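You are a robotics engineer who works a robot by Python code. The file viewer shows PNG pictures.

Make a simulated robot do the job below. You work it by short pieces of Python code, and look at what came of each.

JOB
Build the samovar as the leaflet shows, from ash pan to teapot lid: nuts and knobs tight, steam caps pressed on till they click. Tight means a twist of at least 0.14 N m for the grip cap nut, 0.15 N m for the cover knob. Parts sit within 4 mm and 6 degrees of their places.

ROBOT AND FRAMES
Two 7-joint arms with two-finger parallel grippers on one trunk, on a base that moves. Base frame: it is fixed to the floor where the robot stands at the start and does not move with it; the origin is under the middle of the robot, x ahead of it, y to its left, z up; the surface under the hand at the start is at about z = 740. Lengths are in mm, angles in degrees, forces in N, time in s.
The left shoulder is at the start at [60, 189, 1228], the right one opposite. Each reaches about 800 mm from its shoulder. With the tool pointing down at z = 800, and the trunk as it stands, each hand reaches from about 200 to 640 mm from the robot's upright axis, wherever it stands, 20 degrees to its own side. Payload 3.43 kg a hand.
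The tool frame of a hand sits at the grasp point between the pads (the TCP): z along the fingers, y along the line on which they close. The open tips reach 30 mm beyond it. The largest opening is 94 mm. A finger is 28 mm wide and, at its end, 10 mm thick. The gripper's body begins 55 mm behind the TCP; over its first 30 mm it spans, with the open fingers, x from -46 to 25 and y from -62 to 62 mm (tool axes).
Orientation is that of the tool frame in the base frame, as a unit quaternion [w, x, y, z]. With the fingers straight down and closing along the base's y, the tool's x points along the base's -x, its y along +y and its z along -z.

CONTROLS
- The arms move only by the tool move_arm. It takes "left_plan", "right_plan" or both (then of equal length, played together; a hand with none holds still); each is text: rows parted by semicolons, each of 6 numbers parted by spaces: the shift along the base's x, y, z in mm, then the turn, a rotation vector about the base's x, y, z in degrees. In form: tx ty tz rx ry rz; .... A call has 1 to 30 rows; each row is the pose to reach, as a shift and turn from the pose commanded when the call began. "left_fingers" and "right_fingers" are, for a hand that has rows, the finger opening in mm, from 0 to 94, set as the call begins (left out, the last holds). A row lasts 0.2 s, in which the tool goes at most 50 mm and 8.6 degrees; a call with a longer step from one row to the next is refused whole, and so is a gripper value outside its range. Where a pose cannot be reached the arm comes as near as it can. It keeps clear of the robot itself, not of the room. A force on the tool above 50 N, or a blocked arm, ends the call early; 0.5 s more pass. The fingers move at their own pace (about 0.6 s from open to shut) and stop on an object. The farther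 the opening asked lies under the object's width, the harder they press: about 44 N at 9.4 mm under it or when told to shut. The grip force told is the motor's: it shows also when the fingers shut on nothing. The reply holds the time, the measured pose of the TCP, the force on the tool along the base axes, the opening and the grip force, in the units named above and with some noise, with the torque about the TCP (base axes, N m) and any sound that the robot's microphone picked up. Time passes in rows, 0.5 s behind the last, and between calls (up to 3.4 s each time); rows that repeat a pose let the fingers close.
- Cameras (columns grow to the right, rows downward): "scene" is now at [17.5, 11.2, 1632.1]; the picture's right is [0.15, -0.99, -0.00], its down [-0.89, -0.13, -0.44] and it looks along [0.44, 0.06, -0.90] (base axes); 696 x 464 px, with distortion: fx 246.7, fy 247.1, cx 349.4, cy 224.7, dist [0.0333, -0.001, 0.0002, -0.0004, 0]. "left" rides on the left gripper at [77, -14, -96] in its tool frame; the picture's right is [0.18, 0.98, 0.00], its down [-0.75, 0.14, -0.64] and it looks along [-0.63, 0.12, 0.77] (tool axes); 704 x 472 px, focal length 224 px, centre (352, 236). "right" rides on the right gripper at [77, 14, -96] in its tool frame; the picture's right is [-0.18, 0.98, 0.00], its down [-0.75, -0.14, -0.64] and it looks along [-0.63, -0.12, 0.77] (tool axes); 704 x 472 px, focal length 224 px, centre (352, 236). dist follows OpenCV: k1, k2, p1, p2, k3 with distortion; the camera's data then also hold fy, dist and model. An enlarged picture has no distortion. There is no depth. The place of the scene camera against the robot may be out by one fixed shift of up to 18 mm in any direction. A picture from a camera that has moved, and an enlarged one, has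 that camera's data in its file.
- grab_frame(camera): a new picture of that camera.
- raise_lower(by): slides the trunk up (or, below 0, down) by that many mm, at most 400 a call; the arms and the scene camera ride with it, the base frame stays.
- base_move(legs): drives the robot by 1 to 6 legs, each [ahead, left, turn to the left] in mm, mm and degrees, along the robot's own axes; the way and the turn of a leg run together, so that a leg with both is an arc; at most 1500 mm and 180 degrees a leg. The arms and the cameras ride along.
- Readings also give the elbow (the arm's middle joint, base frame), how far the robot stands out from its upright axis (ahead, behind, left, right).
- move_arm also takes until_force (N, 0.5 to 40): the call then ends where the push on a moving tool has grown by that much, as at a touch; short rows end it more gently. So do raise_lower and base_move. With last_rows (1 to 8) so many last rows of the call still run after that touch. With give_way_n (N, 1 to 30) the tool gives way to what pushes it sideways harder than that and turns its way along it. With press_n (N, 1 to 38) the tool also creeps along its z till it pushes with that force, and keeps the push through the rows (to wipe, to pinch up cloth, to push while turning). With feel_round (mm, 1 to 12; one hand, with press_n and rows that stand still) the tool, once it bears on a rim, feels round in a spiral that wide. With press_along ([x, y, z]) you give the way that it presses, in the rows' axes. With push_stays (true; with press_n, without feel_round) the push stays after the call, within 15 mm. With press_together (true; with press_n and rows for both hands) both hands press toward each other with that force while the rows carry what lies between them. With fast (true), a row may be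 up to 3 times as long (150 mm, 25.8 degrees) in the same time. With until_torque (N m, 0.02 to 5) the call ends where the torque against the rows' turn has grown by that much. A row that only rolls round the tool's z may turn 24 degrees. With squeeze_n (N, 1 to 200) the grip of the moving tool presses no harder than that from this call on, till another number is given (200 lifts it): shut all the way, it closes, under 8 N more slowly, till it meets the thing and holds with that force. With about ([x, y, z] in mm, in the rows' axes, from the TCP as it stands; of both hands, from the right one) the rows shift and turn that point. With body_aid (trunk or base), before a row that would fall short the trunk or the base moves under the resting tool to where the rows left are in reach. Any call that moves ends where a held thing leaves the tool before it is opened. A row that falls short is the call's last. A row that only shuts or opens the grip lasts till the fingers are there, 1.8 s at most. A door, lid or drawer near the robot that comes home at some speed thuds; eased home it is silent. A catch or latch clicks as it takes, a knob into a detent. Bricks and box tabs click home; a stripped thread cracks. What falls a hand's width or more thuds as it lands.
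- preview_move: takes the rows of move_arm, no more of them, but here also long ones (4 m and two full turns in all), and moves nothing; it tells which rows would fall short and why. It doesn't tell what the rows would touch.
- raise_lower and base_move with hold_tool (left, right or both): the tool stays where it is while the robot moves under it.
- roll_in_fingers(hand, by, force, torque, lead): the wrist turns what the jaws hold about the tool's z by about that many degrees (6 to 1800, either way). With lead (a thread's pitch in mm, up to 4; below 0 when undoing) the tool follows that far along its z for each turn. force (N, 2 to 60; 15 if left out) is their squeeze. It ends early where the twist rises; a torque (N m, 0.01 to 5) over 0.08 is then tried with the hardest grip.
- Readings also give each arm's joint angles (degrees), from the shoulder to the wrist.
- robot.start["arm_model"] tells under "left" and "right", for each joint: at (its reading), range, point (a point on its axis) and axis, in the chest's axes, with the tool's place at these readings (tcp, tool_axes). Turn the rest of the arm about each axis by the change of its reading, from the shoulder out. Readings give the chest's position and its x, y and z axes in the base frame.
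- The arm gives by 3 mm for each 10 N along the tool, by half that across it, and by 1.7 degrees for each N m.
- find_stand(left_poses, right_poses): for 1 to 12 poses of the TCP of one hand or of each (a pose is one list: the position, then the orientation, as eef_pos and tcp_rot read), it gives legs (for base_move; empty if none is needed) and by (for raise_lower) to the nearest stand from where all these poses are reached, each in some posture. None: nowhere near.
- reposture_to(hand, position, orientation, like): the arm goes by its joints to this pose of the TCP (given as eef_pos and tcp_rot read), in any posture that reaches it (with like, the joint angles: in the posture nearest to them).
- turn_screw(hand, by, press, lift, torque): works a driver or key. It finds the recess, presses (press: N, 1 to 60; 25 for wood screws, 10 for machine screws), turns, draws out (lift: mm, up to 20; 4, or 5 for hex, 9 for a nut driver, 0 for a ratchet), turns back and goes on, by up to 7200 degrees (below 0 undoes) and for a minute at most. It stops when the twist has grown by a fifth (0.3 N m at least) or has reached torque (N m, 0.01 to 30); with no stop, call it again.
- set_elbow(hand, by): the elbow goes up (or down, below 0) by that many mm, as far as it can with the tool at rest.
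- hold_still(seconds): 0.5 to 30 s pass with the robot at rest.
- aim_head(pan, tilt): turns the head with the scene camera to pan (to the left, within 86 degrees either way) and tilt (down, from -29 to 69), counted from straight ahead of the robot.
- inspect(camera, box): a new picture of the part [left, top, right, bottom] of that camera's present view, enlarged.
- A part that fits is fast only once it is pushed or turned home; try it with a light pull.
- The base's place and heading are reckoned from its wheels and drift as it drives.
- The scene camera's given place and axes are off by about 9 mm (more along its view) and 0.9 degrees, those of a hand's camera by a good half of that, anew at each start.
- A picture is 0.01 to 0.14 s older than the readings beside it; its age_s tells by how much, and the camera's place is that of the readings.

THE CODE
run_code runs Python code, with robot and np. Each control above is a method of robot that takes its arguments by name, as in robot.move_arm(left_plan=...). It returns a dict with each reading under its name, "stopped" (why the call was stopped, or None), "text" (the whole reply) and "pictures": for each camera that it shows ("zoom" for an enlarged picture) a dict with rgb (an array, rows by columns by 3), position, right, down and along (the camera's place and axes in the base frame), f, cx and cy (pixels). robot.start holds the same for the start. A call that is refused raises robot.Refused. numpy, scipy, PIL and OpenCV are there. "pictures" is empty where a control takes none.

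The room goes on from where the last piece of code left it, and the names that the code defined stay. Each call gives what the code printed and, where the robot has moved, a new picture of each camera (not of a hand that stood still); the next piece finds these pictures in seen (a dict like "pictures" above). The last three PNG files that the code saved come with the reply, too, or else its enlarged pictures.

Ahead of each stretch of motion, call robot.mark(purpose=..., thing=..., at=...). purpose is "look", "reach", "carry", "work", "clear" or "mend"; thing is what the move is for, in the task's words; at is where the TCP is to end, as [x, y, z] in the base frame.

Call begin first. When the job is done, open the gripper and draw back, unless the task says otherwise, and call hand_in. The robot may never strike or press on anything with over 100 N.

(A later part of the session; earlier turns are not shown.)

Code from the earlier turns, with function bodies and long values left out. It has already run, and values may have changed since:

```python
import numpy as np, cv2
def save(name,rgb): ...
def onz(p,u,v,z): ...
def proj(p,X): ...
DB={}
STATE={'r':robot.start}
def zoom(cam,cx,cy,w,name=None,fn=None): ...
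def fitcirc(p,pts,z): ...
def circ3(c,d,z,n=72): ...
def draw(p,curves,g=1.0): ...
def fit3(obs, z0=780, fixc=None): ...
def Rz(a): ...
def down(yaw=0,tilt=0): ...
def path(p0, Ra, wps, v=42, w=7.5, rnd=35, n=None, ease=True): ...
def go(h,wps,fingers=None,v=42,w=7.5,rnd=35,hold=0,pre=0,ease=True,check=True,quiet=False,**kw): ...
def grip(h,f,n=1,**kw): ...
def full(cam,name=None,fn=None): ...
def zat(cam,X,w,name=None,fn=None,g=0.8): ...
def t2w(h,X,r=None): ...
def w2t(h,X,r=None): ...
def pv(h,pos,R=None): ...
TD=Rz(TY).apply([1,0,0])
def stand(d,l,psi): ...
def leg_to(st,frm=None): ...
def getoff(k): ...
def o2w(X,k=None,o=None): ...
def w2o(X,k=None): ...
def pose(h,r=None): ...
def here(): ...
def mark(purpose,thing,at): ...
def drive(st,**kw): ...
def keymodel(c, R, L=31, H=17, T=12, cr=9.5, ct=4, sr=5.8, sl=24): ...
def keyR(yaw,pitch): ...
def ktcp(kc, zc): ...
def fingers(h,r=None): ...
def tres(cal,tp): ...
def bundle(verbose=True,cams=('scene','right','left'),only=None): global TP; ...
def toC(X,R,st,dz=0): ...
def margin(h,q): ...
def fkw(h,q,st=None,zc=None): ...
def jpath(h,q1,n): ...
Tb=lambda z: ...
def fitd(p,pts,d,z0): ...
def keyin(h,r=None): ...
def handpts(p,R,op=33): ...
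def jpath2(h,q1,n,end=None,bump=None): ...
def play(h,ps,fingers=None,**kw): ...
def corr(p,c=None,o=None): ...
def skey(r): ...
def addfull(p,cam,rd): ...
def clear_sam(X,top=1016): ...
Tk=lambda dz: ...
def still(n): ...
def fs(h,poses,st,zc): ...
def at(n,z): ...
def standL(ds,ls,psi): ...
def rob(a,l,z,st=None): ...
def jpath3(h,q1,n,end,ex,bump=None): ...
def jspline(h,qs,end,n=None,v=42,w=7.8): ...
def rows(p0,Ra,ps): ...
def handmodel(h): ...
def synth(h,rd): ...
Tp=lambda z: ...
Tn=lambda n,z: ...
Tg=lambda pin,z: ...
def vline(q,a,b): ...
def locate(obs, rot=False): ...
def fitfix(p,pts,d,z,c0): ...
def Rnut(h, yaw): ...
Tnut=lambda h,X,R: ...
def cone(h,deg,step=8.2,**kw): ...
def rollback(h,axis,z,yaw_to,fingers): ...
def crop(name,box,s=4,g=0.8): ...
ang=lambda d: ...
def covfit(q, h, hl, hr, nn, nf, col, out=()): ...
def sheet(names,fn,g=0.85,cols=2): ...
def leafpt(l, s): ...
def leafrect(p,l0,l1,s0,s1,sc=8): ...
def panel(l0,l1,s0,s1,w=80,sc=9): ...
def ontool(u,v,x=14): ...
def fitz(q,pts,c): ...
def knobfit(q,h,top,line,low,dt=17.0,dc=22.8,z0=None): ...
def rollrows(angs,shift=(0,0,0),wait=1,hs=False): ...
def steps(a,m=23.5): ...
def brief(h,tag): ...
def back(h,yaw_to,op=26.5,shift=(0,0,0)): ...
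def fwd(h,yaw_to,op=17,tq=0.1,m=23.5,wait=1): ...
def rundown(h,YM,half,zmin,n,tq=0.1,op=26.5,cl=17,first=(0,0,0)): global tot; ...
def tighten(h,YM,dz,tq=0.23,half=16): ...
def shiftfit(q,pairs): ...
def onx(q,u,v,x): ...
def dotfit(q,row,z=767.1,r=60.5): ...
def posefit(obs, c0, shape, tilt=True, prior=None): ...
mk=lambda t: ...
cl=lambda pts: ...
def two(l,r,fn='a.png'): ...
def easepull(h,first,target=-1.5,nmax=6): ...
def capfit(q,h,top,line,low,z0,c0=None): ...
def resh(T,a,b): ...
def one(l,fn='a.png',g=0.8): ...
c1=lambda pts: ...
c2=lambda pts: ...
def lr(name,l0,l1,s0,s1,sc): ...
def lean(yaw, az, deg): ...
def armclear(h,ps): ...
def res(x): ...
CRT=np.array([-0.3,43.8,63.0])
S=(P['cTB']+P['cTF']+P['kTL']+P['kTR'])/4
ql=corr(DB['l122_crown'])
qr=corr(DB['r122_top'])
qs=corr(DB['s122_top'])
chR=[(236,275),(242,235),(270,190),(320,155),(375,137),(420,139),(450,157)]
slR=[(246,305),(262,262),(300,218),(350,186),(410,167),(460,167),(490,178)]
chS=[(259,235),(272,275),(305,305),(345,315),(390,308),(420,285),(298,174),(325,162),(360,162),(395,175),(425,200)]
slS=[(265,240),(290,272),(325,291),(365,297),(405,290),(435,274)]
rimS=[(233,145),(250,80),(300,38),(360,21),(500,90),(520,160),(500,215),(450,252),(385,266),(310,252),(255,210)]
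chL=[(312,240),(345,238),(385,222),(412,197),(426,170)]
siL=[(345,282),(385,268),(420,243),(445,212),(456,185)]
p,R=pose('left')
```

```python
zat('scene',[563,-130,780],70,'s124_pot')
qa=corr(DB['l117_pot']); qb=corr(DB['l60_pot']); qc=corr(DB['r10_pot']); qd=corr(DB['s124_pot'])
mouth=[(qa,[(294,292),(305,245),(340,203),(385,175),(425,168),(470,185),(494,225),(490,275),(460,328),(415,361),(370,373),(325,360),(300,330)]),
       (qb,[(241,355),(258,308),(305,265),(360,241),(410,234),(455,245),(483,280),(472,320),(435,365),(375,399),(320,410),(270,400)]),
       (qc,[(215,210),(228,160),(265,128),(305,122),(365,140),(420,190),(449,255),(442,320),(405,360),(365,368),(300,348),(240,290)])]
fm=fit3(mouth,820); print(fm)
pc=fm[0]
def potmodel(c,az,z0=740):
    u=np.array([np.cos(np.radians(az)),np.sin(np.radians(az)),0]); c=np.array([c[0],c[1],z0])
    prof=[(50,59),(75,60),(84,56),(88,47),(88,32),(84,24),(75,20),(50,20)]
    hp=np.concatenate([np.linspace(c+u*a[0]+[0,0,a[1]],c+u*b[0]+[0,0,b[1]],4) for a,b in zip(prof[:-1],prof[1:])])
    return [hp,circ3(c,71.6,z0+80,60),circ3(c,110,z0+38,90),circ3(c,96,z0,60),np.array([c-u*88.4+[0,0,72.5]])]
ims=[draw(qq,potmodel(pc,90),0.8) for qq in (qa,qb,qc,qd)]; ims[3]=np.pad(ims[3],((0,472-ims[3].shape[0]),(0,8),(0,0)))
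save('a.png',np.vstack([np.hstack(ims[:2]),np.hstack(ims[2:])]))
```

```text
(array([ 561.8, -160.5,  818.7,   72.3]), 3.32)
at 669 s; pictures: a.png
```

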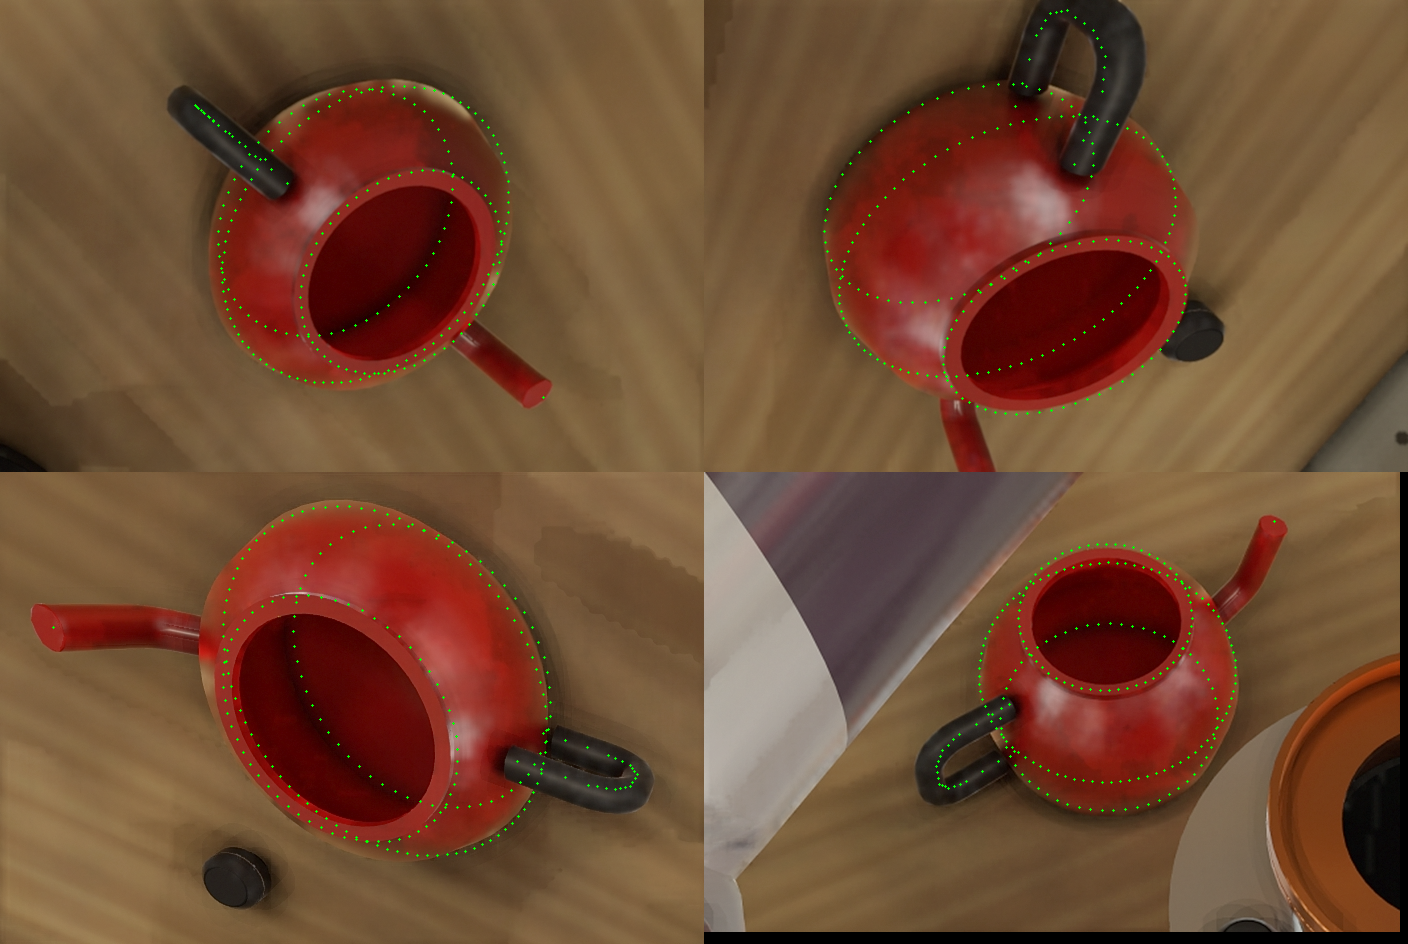

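```python
p,R=pose('left'); pot=np.array([561.8,-160.5,740]); azh=90.7
uh=np.array([np.cos(np.radians(azh)),np.sin(np.radians(azh)),0]); Rp=down(azh-180)
hov=pot+83*uh+[0,0,118]
wps=[(p+[0,0,52],R),(np.array([470,-110,1090.]),down(-45)),(hov+[-5,0,70],Rp),(hov,Rp)]
ps=[(p,R)]*2+path(p,R,wps,rnd=20); print(len(ps),[clear_sam(handpts(a,b,40),1047) for a,b in ps]); print([(a-p).round().tolist() for a,b in ps[:7]])
mark('reach','teapot',hov-[0,0,75])
go('left',wps,fingers=38,pre=2,rnd=20)
zat('left',pot+50*uh+[0,0,55],260,'l125_pot','a.png',g=0.8)
zat('right',[327,-121,1025],170,'r125_top','b.png',g=0.8); zat('scene',[327,-121,1020],100,'s125_top','c.png',g=0.8)
```

```text
18 [(0, 237), (0, 237), (1, 241), (29, 242), (29, 241), (25, 210), (21, 210), (17, 182), (29, 181), (43, 167), (49, 140), (42, 116), (54, 103), (72, 91), (82, 79), (86, 80), (88, 80), (89, 81)]
[[0.0, 0.0, 0.0], [0.0, 0.0, 0.0], [0.0, 0.0, 20.0], [7.0, 2.0, 48.0], [35.0, 12.0, 47.0], [65.0, 23.0, 43.0], [95.0, 33.0, 39.0]]
t 673.3 stopped: None | robot [82.9, 144.8, -46.8] chest z 1264.2
left [561.2 -76.5 857.9] yaw -89.2 z [ 0.  0. -1.] F [0.4, -0.1, -0.5] T [0.01, -0.01, -0.02] open 38.3 grip 0.0 q [-1.7, 62.9, 27.8, 66.4, 0.1, 22.8, -42.6]
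   left joints allow a turn about the tool's z of: [130.0, -210.0]
at 673 s; pictures: scene, left, a.png, b.png, c.png
```

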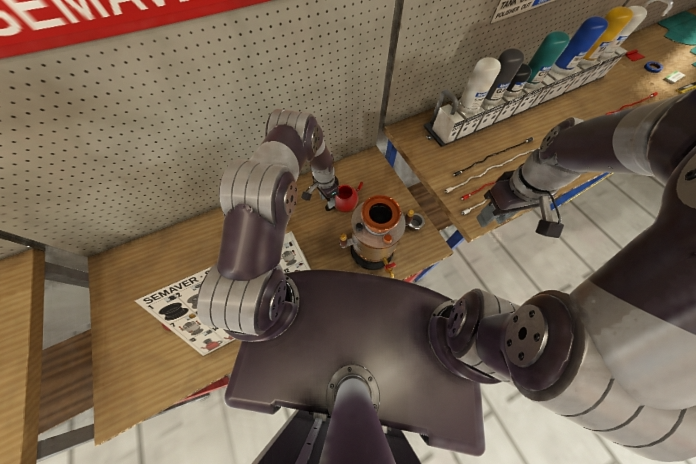

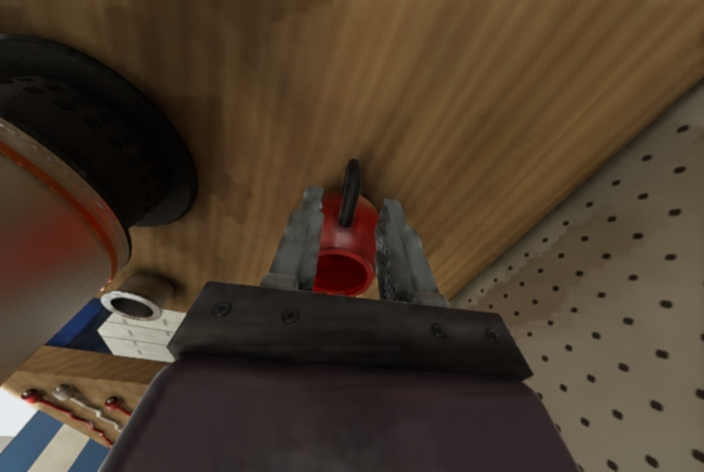

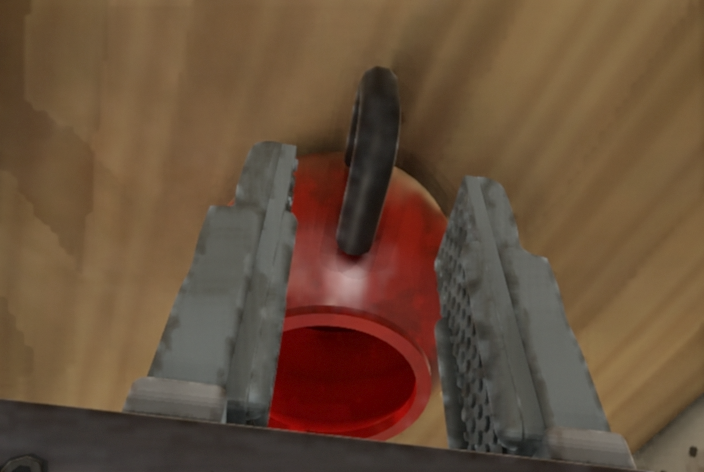

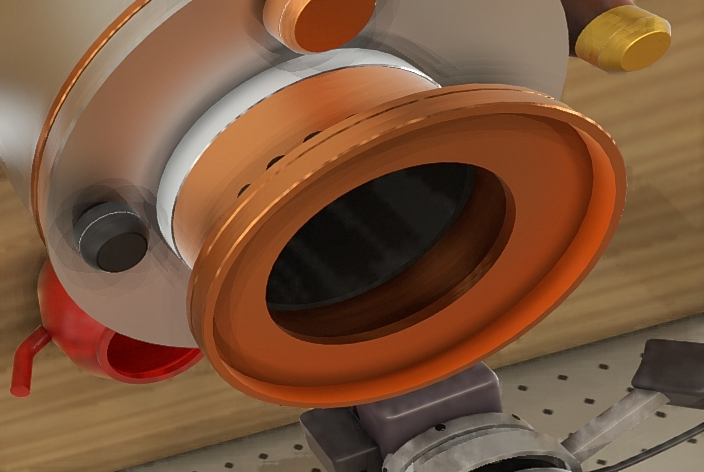

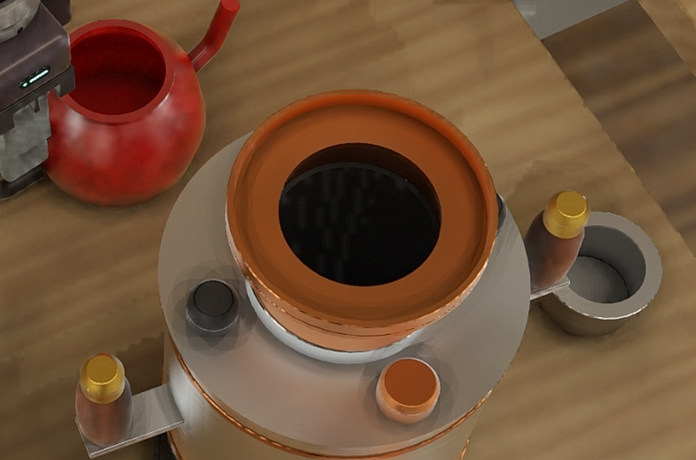

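```python
q=corr(DB['l125_pot'])
m=[(285,317),(325,311),(370,320),(410,345),(431,382),(422,412),(390,436)]
mc=fitfix(q,m,71.6,819.5,pot); print(mc,fitd(q,m,71.6,820))
A=onz(q,354,243,802); B=onz(q,378,110,800); print(A,B,ang(B-A),ang(B-np.r_[mc[0],0]),w2t('left',A),w2t('left',B))
save('a.png',draw(q,potmodel(mc[0],ang(B-np.r_[mc[0],0])),0.8))
# crown as it now sits
qr=corr(DB['r125_top']); qs=corr(DB['s125_top'])
hR=[(266,300),(285,250),(335,205),(400,173),(460,162),(503,178),(515,210),(495,258),(440,305),(370,337),(310,343),(275,326)]
hS=[(278,212),(290,177),(320,151),(358,143),(400,155),(430,185),(441,220),(428,256),(398,279),(360,286),(318,275),(289,248)]
print(fit3([(qr,hR),(qs,hS)],1039),fitcirc(qr,hR,1039),fitcirc(qs,hS,1039))
```

```text
(array([ 561.8, -157.9]), array([-0.3,  0.5,  0. , -0.6,  0.2,  0.4, -0.3])) (array([ 561.9, -158.1,  819.3]), 0.63)
[ 561.81300805 -107.6998903   802.        ] [560.15506357 -63.72521457 800.        ] 92.16 91.0 [-31.19128347   0.1614015   55.9       ] [12.8024068  -0.87595195 57.9       ]
(array([ 324.1, -119.6, 1042.1,   66.6]), 2.44) (array([ 328.5, -119.2]), np.float64(66.8), np.float64(1.69)) (array([ 324.2, -120.1]), np.float64(67.6), np.float64(0.53))
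at 673 s; pictures: a.png
```

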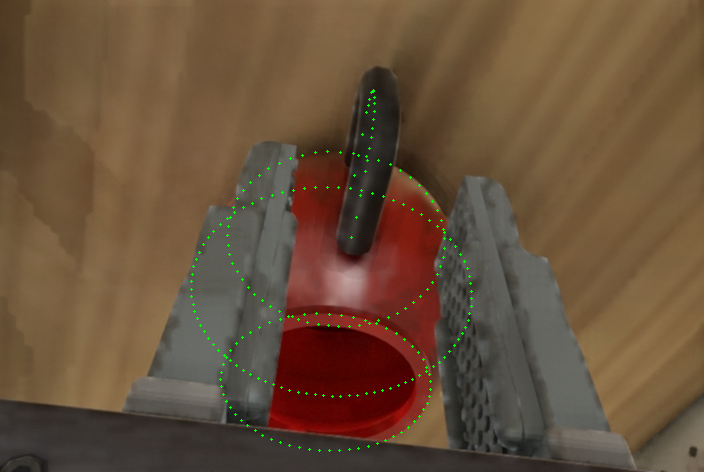

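```python
pot=np.array([561.8,-158.2,740]); azh=91.0; uh=np.array([np.cos(np.radians(azh)),np.sin(np.radians(azh)),0]); Rp=down(azh-180)
t=pot+83*uh+[0,0,43]
go('left',[(t+[0,0,30],Rp),(t,Rp)],v=18,rnd=10)
zat('left',pot+60*uh+[0,0,45],260,'l126_pot','a.png',g=0.8)
zat('scene',pot+[0,30,40],70,'s126_pot','b.png'); print(t)
```

```text
t 675.0 stopped: None | robot [82.9, 144.7, -46.8] chest z 1264.2
left [562.2 -76.3 783.4] yaw -89.2 z [ 0.  0. -1.] F [0.5, 0.0, 0.5] T [-0.03, -0.01, 0.02] open 38.3 grip 0.0 q [-1.7, 78.1, 25.0, 55.0, 0.1, 21.9, -42.7]
   left joints allow a turn about the tool's z of: [130.0, -210.0]
[560.35145027 -75.2126413  783.        ]
at 675 s; pictures: scene, left, a.png, b.png
```

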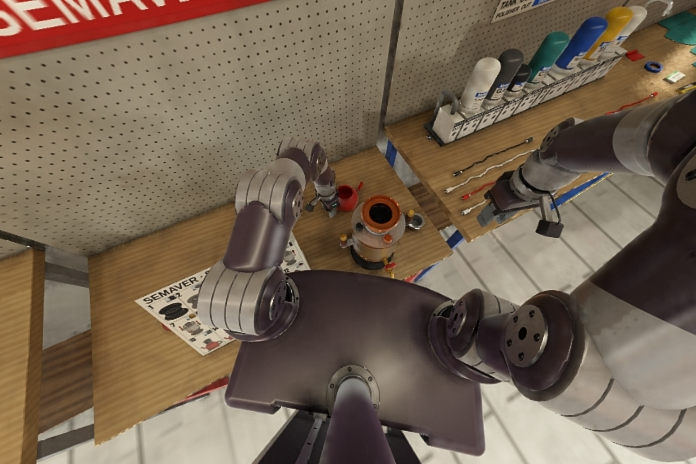

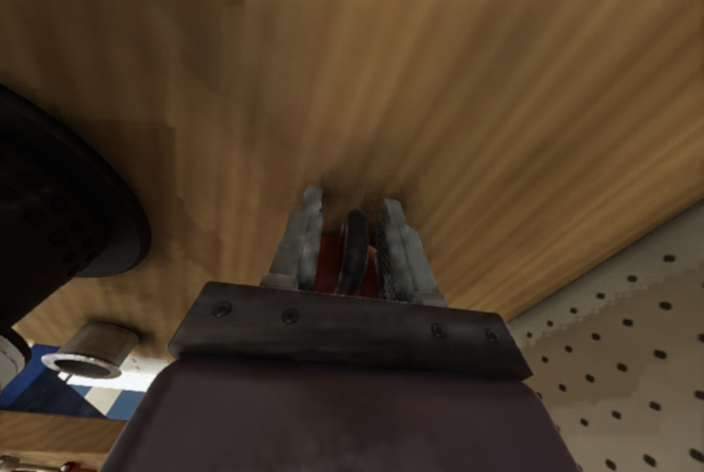

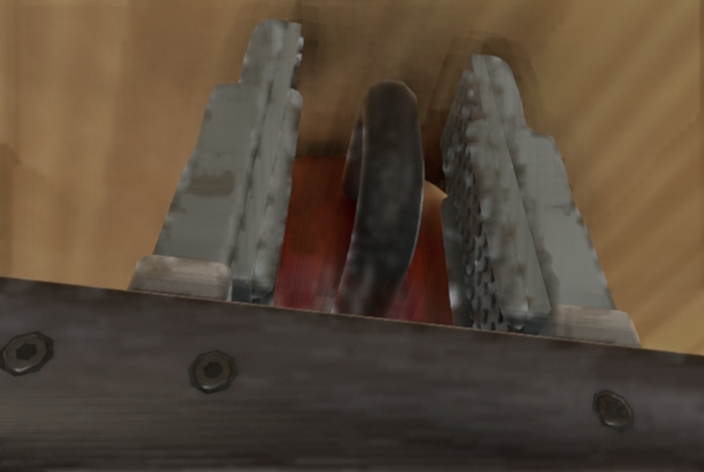

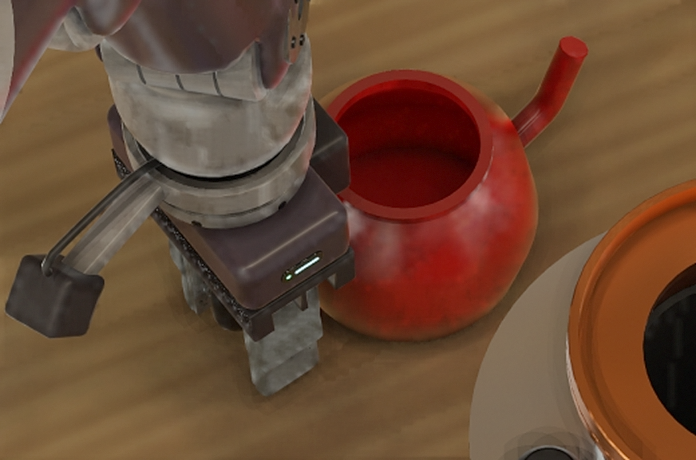

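```python
grip('left',0,2)
zat('left',pot+60*uh+[0,0,45],260,'l127_pot'); zat('scene',pot+[0,30,40],70,'s127_pot')
p,R=pose('left'); POT=w2t('left',pot); print(POT)
mark('carry','teapot',S+83*np.array([np.cos(np.radians(257)),np.sin(np.radians(257)),0])+[0,0,1082])
go('left',[(p+[0,0,16],R)],v=8,hold=2)
zoom('left',*(proj(corr(full('left')),t2w('left',w2t('left',pot+60*uh+[0,0,61])))[0]),260,'l128_pot'); zat('scene',pot+[0,30,40],70,'s128_pot')
sheet(['l127_pot','l128_pot','s127_pot','s128_pot'],'a.png')
```

```text
t 675.7 stopped: None | robot [82.9, 144.7, -46.8] chest z 1264.2
left [559.9 -76.  785.2] yaw -89.1 z [-0.003 -0.    -1.   ] F [-0.4, -0.5, 0.2] T [0.04, 0.09, 0.02] open 15.3 grip 43.6 q [-1.7, 78.1, 24.9, 55.0, 0.2, 22.1, -42.7]
   left_mean force: [0.08, -0.1, 0.07] | left joints allow a turn about the tool's z of: [130.0, -210.0]
[-82.2601349    0.75788154  45.20017455]
t 677.0 stopped: None | robot [82.9, 144.7, -46.8] chest z 1264.2
left [561.4 -77.9 801.6] yaw -89.2 z [-0.     0.008 -1.   ] F [-0.3, 0.2, -3.1] T [0.18, -0.02, 0.02] open 15.3 grip 44.3 q [-1.8, 74.6, 25.7, 57.5, -0.4, 22.4, -42.0]
   left_mean force: [-0.13, 0.08, -1.9] | left joints allow a turn about the tool's z of: [130.0, -210.0]
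at 677 s; pictures: scene, left, a.png
```

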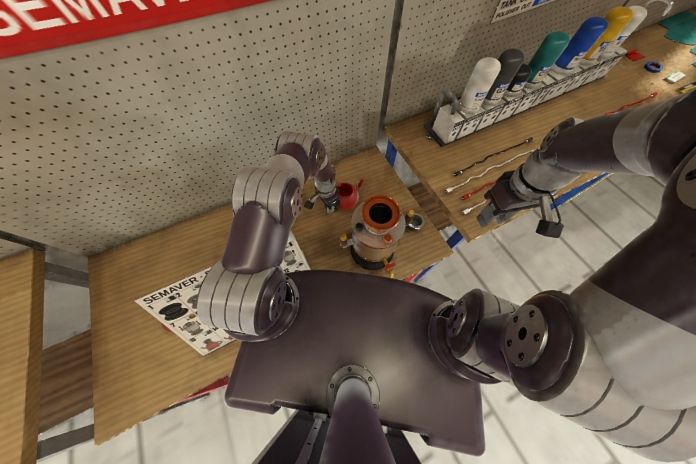

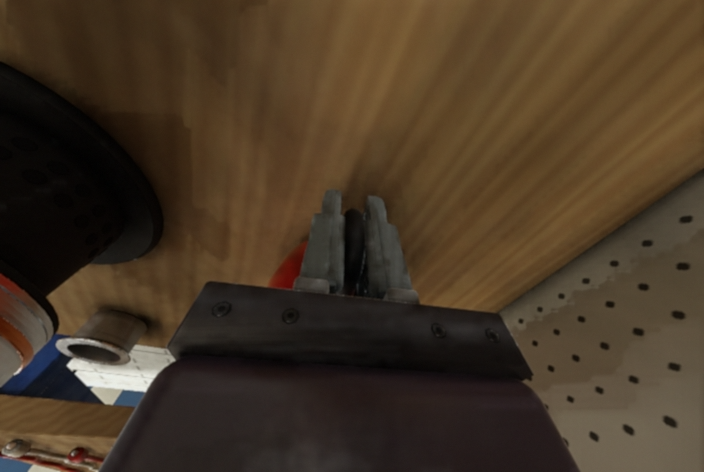

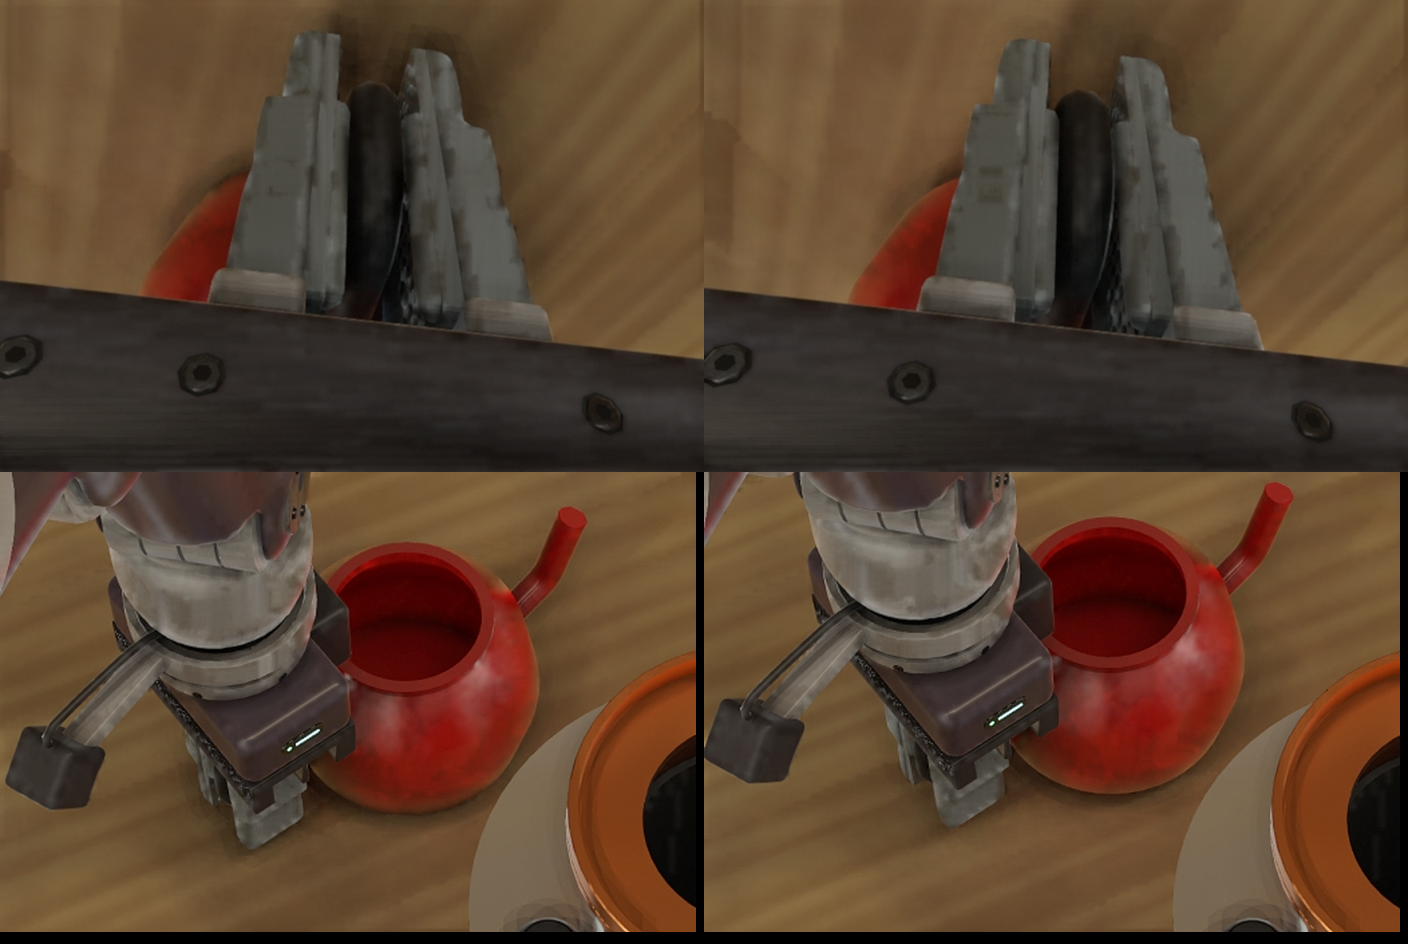

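```python
p,R=pose('left'); POT=np.array([-82.3,0,44.5]); Rf=down(76.7)
hov=S+[0,0,1063]-Rf.apply(POT); print(hov)
wps=[(p+[-3,-3,120],down(-84)),(np.array([545,-95,1060.]),down(-55)),(np.array([470,-140,1140.]),down(5)),(hov+[25,10,25],down(68)),(hov,Rf)]
ps=path(p,R,wps,rnd=45,w=7.8)
potpts=np.array([[POT[0]+r*np.cos(a),r*np.sin(a),z] for a in np.linspace(0,6.28,16) for r,z in ((48,44.5),(56,5))]+[[-175,0,-28]])
print(len(ps),[clear_sam(np.vstack([handpts(a,b,16),a+b.apply(potpts)]),1047) for a,b in ps]); print([round(802-((a+b.apply(potpts))@TD).max()) for a,b in ps])
print(np.linalg.norm(np.diff([a for a,b in ps],axis=0),axis=1).max(),robot.preview_move(left_plan=rows(p,R,ps))['text'],pv('left',hov-[0,0,25],Rf))
```

```text
[ 307.82734496 -200.66745009 1107.5       ]
25 [(90, 82), (90, 82), (91, 83), (87, 89), (79, 111), (78, 127), (84, 141), (93, 159), (97, 181), (86, 193), (81, 201), (78, 196), (77, 215), (73, 209), (67, 205), (63, 198), (61, 194), (55, 188), (45, 187), (44, 188), (42, 181), (38, 190), (32, 177), (23, 190), (16, 197)]
[164, 163, 162, 156, 148, 142, 128, 118, 113, 113, 114, 118, 126, 139, 156, 177, 201, 231, 263, 294, 324, 354, 378, 394, 404]
41.931177399354425 every row is in reach every row is in reach
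at 677 s; pictures: scene
```

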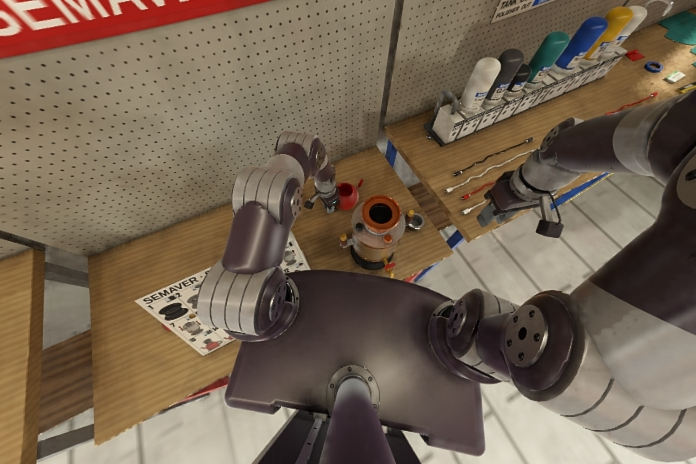

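```python
go('left',wps,rnd=45,w=7.8)
print(t2w('left',POT))
zat('right',[327,-121,1075],230,'r129_top','b.png',g=0.8); zat('scene',[327,-121,1080],120,'s129_top','c.png',g=0.8)
zat('left',[320,-150,1050],260,'l129_pot','a.png')
```

```text
t 683.0 stopped: None | robot [82.9, 144.7, -46.8] chest z 1265.0
left [ 310.9 -196.4 1107. ] yaw 76.8 z [ 0.001  0.008 -1.   ] F [0.3, -0.2, -2.6] T [-0.2, 0.07, -0.02] open 15.3 grip 43.9 q [-38.8, 29.2, 21.8, 83.2, -0.2, 46.3, 160.7]
   left joints allow a turn about the tool's z of: [330.0, -10.0]
[ 329.72113787 -115.86065101 1063.19382773]
at 683 s; pictures: scene, left, b.png, c.png, a.png
```

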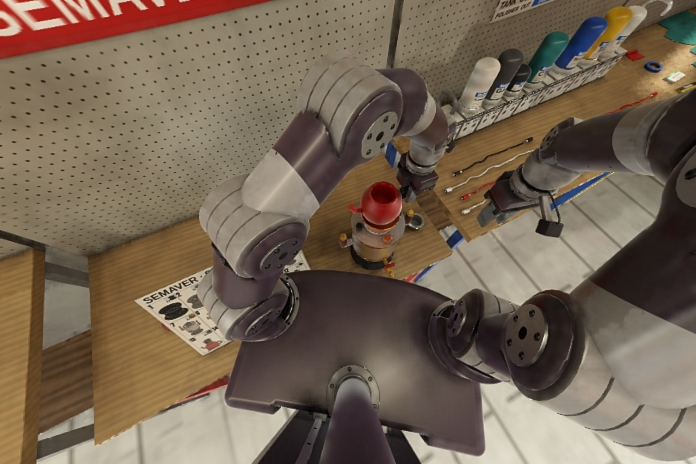

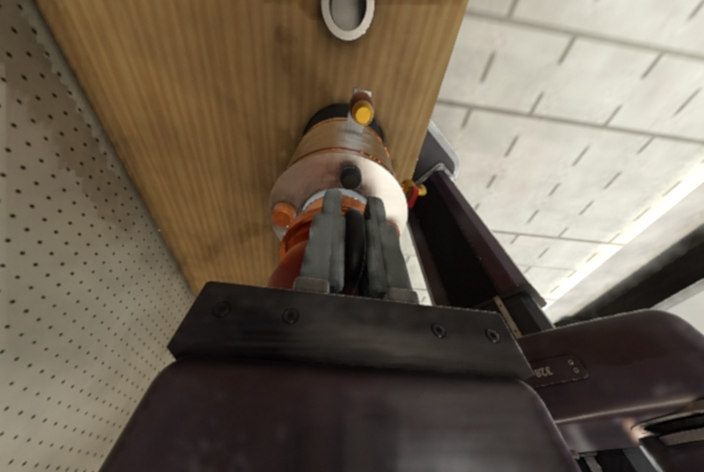

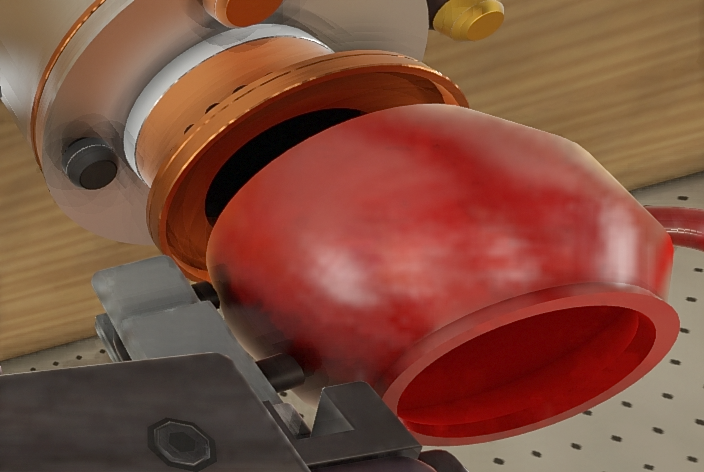

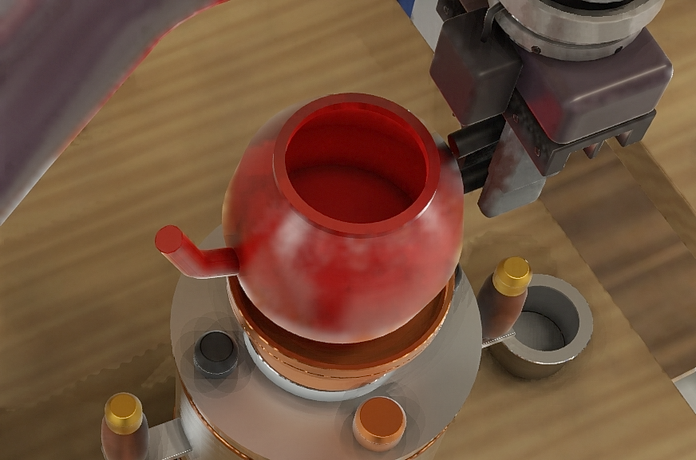

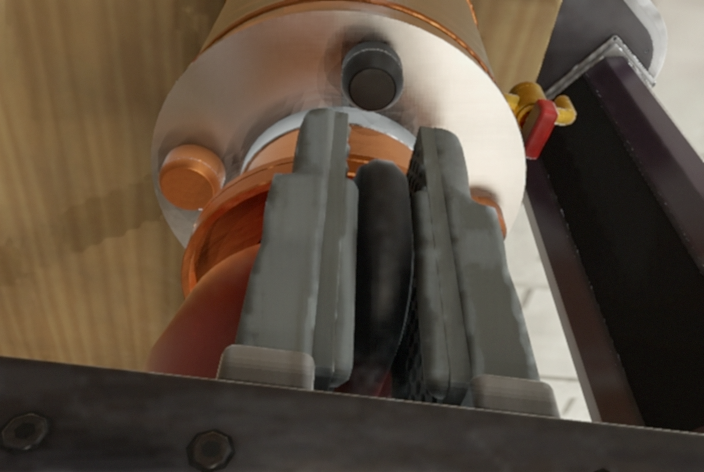

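```python
qr=corr(DB['r129_top']); qs=corr(DB['s129_top'])
mR=[(385,400),(410,360),(460,323),(530,295),(600,283),(655,292),(680,318),(665,355),(610,395),(540,428),(460,445),(415,440)]
bR=[(206,260),(215,220),(250,180),(300,145),(360,116),(420,104),(465,107)]
cR=[(158,235),(172,190),(215,143),(275,101),(340,71),(400,62),(445,75),(468,105)]
mS=[(273,160),(283,125),(315,100),(355,93),(400,106),(430,135),(440,170),(430,205),(400,229),(360,236),(315,224),(285,197)]
bS=[(238,275),(255,305),(290,332),(335,343),(385,335),(425,310),(450,278)]
cS=[(228,282),(243,322),(280,355),(330,369),(385,364),(425,343),(450,305)]
fm=fit3([(qr,mR),(qs,mS)],1143); fb=fit3([(qr,bR),(qs,bS)],1063); fc=fit3([(qr,cR),(qs,cS)],1047); print('mouth',fm,'\nbottom',fb,'\ncrown',fc)
print('R',fitcirc(qr,mR,1143),fitcirc(qr,bR,1063),fitfix(qr,cR,112,1047,S))
print('S',fitcirc(qs,mS,1143),fitcirc(qs,bS,1063),fitfix(qs,cS,112,1047,S))
sp=onz(qs,169,239,1135.5); print(ang(sp[:2]-fitcirc(qs,mS,1143)[0])-90)
b=t2w('left',POT)
save('a.png',np.hstack([draw(qr,[circ3(b,71.6,b[2]+80,90),circ3(b,96,b[2],90),circ3(S,112,1047,120)],0.8)[:460],draw(qs,[circ3(b,71.6,b[2]+80,90),circ3(b,96,b[2],90),circ3(S,112,1047,120)],0.8)]))
```

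```text
mouth (array([ 326.4, -117. , 1142.3,   73.6]), 2.31) 
bottom (array([ 326.2, -118.1, 1070.5,  105. ]), 1.73) 
crown (array([ 325.6, -120.2, 1049.3,  113.3]), 2.77)
R (array([ 324.9, -117.6]), np.float64(74.0), np.float64(2.28)) (array([ 332.3, -115.9]), np.float64(102.3), np.float64(0.82)) (array([ 327.8, -119.9]), array([ 1.1,  0.4, -1.5, -1.3,  0.9,  1.5,  0.5, -1. ]))
S (array([ 326.2, -116.7]), np.float64(72.8), np.float64(0.5)) (array([ 329.4, -121.9]), np.float64(107.9), np.float64(1.1)) (array([ 324.4, -119.6]), array([-0.2,  0.8,  0.6, -0.8, -0.6,  0.5,  0.6]))
-14.14
at 683 s; pictures: a.png
```

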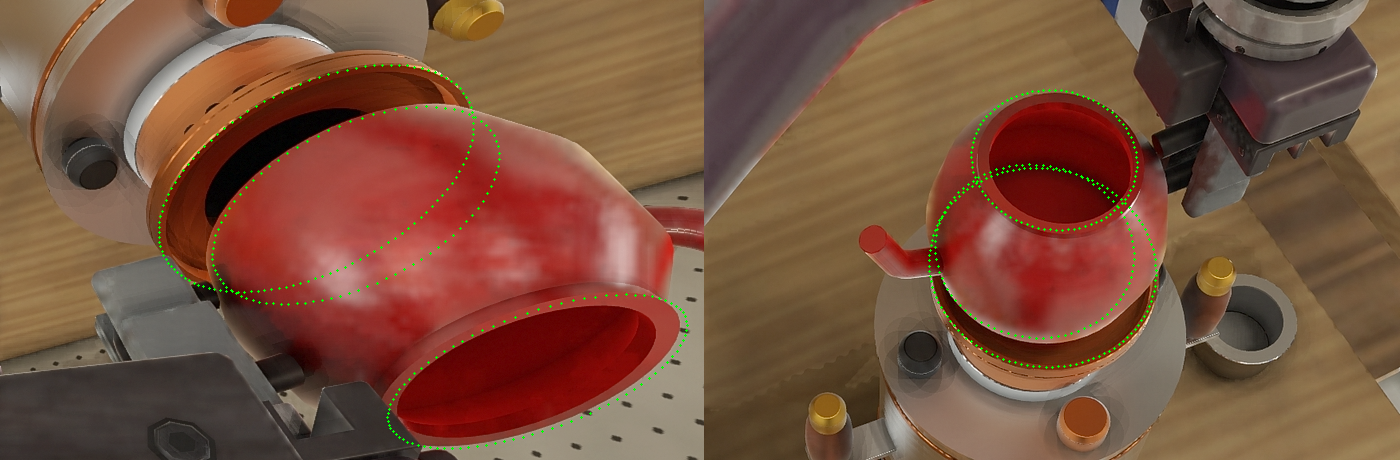

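```python
p,R=pose('left')
go('left',[(p+[-1.6,-2.7,-13],Rz(0.5)*R)],v=5)
print(t2w('left',POT))
zat('right',[327,-121,1070],230,'r130_top','b.png',g=0.8); zat('scene',[327,-121,1075],120,'s130_top','c.png',g=0.8)
```

```text
t 684.5 stopped: None | robot [82.9, 144.7, -46.8] chest z 1265.0
left [ 305.9 -202.8 1091.4] yaw 77.2 z [ 0.002  0.01  -1.   ] F [0.2, -0.1, -2.4] T [-0.19, 0.06, -0.02] open 15.3 grip 44.0 q [-39.3, 31.4, 22.2, 81.9, -0.4, 45.0, 161.8]
   left joints allow a turn about the tool's z of: [330.0, -10.0]
[ 324.22731379 -122.1448374  1047.72488642]
at 684 s; pictures: scene, left, b.png, c.png
```

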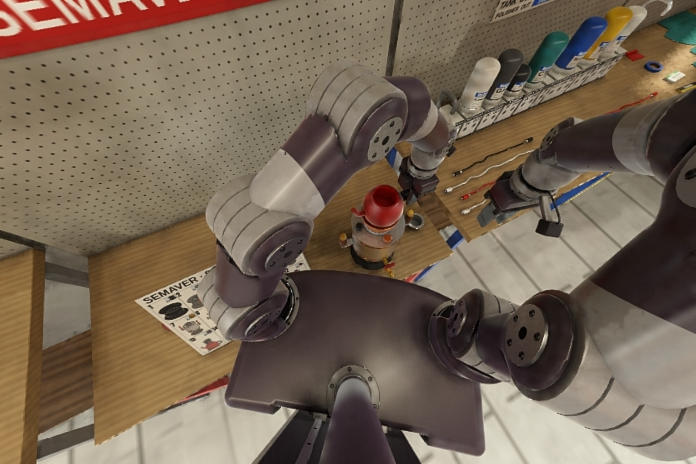

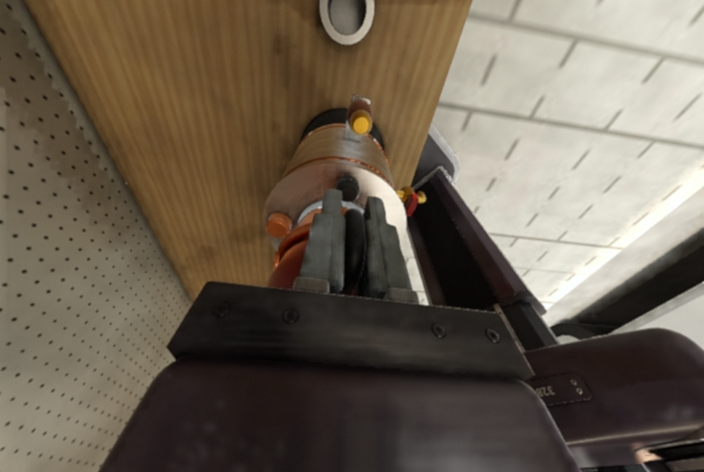

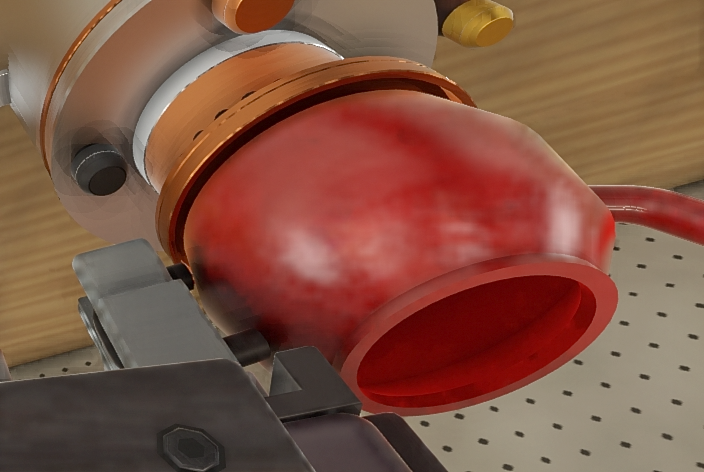

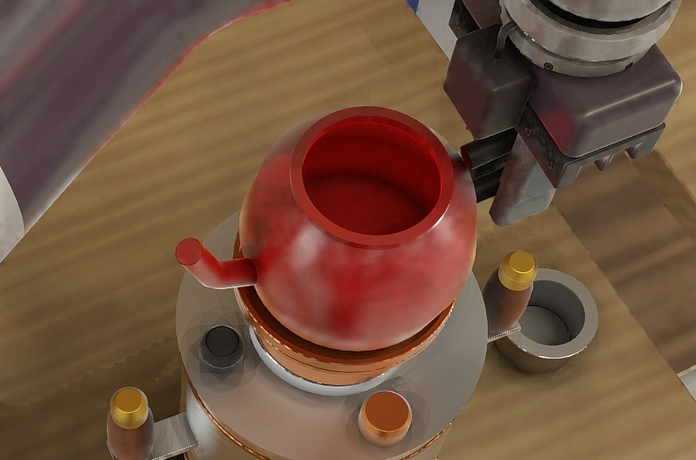

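```python
qr=corr(DB['r130_top']); qs=corr(DB['s130_top'])
mR=[(341,372),(365,333),(412,298),(478,272),(545,261),(595,268),(618,293),(605,328),(555,368),(488,399),(412,416),(370,411)]
cR=[(167,238),(181,194),(224,147),(284,106),(349,76),(409,67),(453,80),(476,108)]
mS=[(290,173),(300,138),(332,113),(371,106),(415,119),(444,148),(454,183),(444,217),(415,241),(375,248),(331,236),(302,209)]
cS=[(233,276),(248,316),(285,349),(335,363),(390,358),(430,337),(455,299)]
fm=fit3([(qr,mR),(qs,mS)],1128); fc=fit3([(qr,cR),(qs,cS)],1047); print('mouth',fm,'\ncrown',fc)
print('R',fitcirc(qr,mR,1127.5),fitfix(qr,cR,112,1047,S)[0]); print('S',fitcirc(qs,mS,1127.5),fitfix(qs,cS,112,1047,S)[0])
print(ang(onz(qs,189,251,1120)[:2]-fitcirc(qs,mS,1127.5)[0])-90)
```

```text
mouth (array([ 322.9, -122. , 1128.5,   72.8]), 1.54) 
crown (array([ 325.8, -120.1, 1048.7,  113.3]), 2.34)
R (array([ 325. , -121.9]), np.float64(73.2), np.float64(1.18)) [ 327.2 -119.9]
S (array([ 322.8, -122.1]), np.float64(73.2), np.float64(0.57)) [ 324.7 -119.5]
-13.840000000000003
at 684 s; pictures: none, as the robot has not moved
```

```python
import inspect as _i
print(pose('left')[0], pose('right')[0])
print({k:v for k,v in STATE['r'].items() if k not in('pictures','text')})
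zat('right',[327,-121,1070],230,'tp_a','tp_a.png')
zat('scene',[327,-121,1090],130,'tp_b','tp_b.png')
```

```text
[ 305.94779656 -202.84108083 1091.4       ] [ 124.00969228 -260.84285846 1179.5       ]
{'stopped': None, 'clock': 684.5, 'left_eef_pos': [291.4, -213.7, 1091.4], 'left_tcp_rot': [0.004, -0.611, 0.792, 0.003], 'left_contact_force': [0.2, -0.1, -2.4], 'left_wrist_torque': [-0.19, 0.06, -0.02], 'left_opening': 15.3, 'left_gripper_force': 44.0, 'left_joint angles': [-39.3, 31.4, 22.2, 81.9, -0.4, 45.0, 161.8], 'left_elbow': [277.6, 3.8, 1468.4], 'right_eef_pos': [107.6, -265.5, 1179.5], 'right_tcp_rot': [0.002, 0.224, 0.974, 0.002], 'right_contact_force': [-0.2, -0.1, 0.6], 'right_wrist_torque': [-0.02, -0.01, -0.01], 'right_opening': 29.3, 'right_gripper_force': 0.2, 'right_joint angles': [16.0, -10.0, 28.9, 118.1, 0.4, 42.9, -37.3], 'right_elbow': [11.5, -75.6, 1559.3], "left joints allow a turn about the tool's z of": [330.0, -10.0], 'trunk travel left (down, up)': [-837.0, 153.0], 'robot x, y, heading': [82.9, 144.7, -46.8], 'stands out': [485.0, 255.0, 280.0, 317.0], 'chest position': [83.4, 144.8, 1265.0], 'chest axes': [[0.6831, -0.7303, -0.0012], [0.7303, 0.6831, 0.001], [0.0001, -0.0016, 1.0]], 'head pan, tilt': [8.4, 63.8]}
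at 684 s; pictures: tp_a.png, tp_b.png
```

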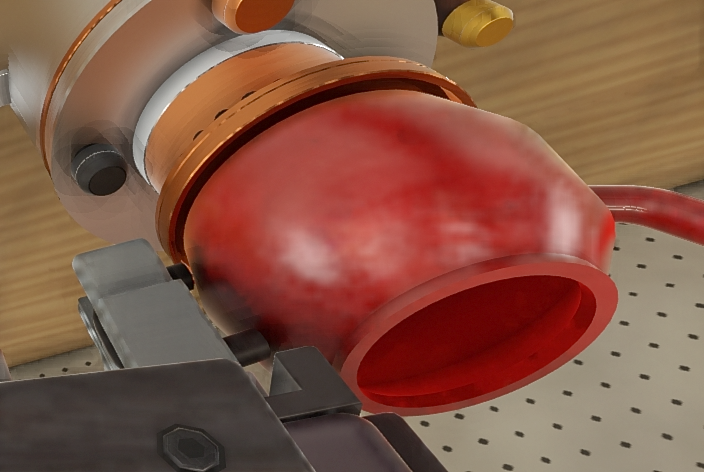

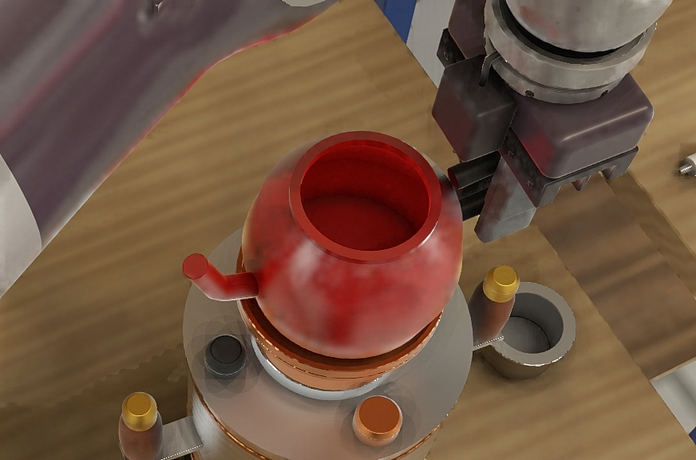

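```python
p,R=pose('left')
tg=p+np.array([1.6,1.8,-12])
mark('carry','teapot',tg+[0,0,3])
r=go('left',[(p+[1.6,1.8,-2],R),(tg,R)],v=2.5,rnd=0.5,ease=False,until_force=3)
print(r['stopped'],r.get('heard'),pose('left')[0],r['left_contact_force'],r['left_wrist_torque'])
zat('right',[327,-121,1070],230,'tp_a','tp_a.png')
zat('scene',[327,-121,1090],130,'tp_b','tp_b.png')
```

```text
t 686.4 stopped: stopped in row 6 (left hand): the force on the tool changed by as much as was asked; the commanded pose now lies on the row's line, as far along as the tool got | robot [82.9, 144.7, -46.8] chest z 1264.9
left [ 308.8 -200.2 1082.7] yaw 77.2 z [ 0.002  0.01  -1.   ] F [0.1, -0.9, -2.3] T [-0.2, 0.04, -0.01] open 15.3 grip 44.3 q [-39.1, 32.0, 22.8, 81.9, -0.4, 43.8, 161.6]
   left joints allow a turn about the tool's z of: [330.0, -10.0]
stopped in row 6 (left hand): the force on the tool changed by as much as was asked; the commanded pose now lies on the row's line, as far along as the tool got None [ 308.7613693  -200.24419645 1082.7       ] [0.1, -0.9, -2.3] [-0.2, 0.04, -0.01]
at 686 s; pictures: scene, left, tp_a.png, tp_b.png
```

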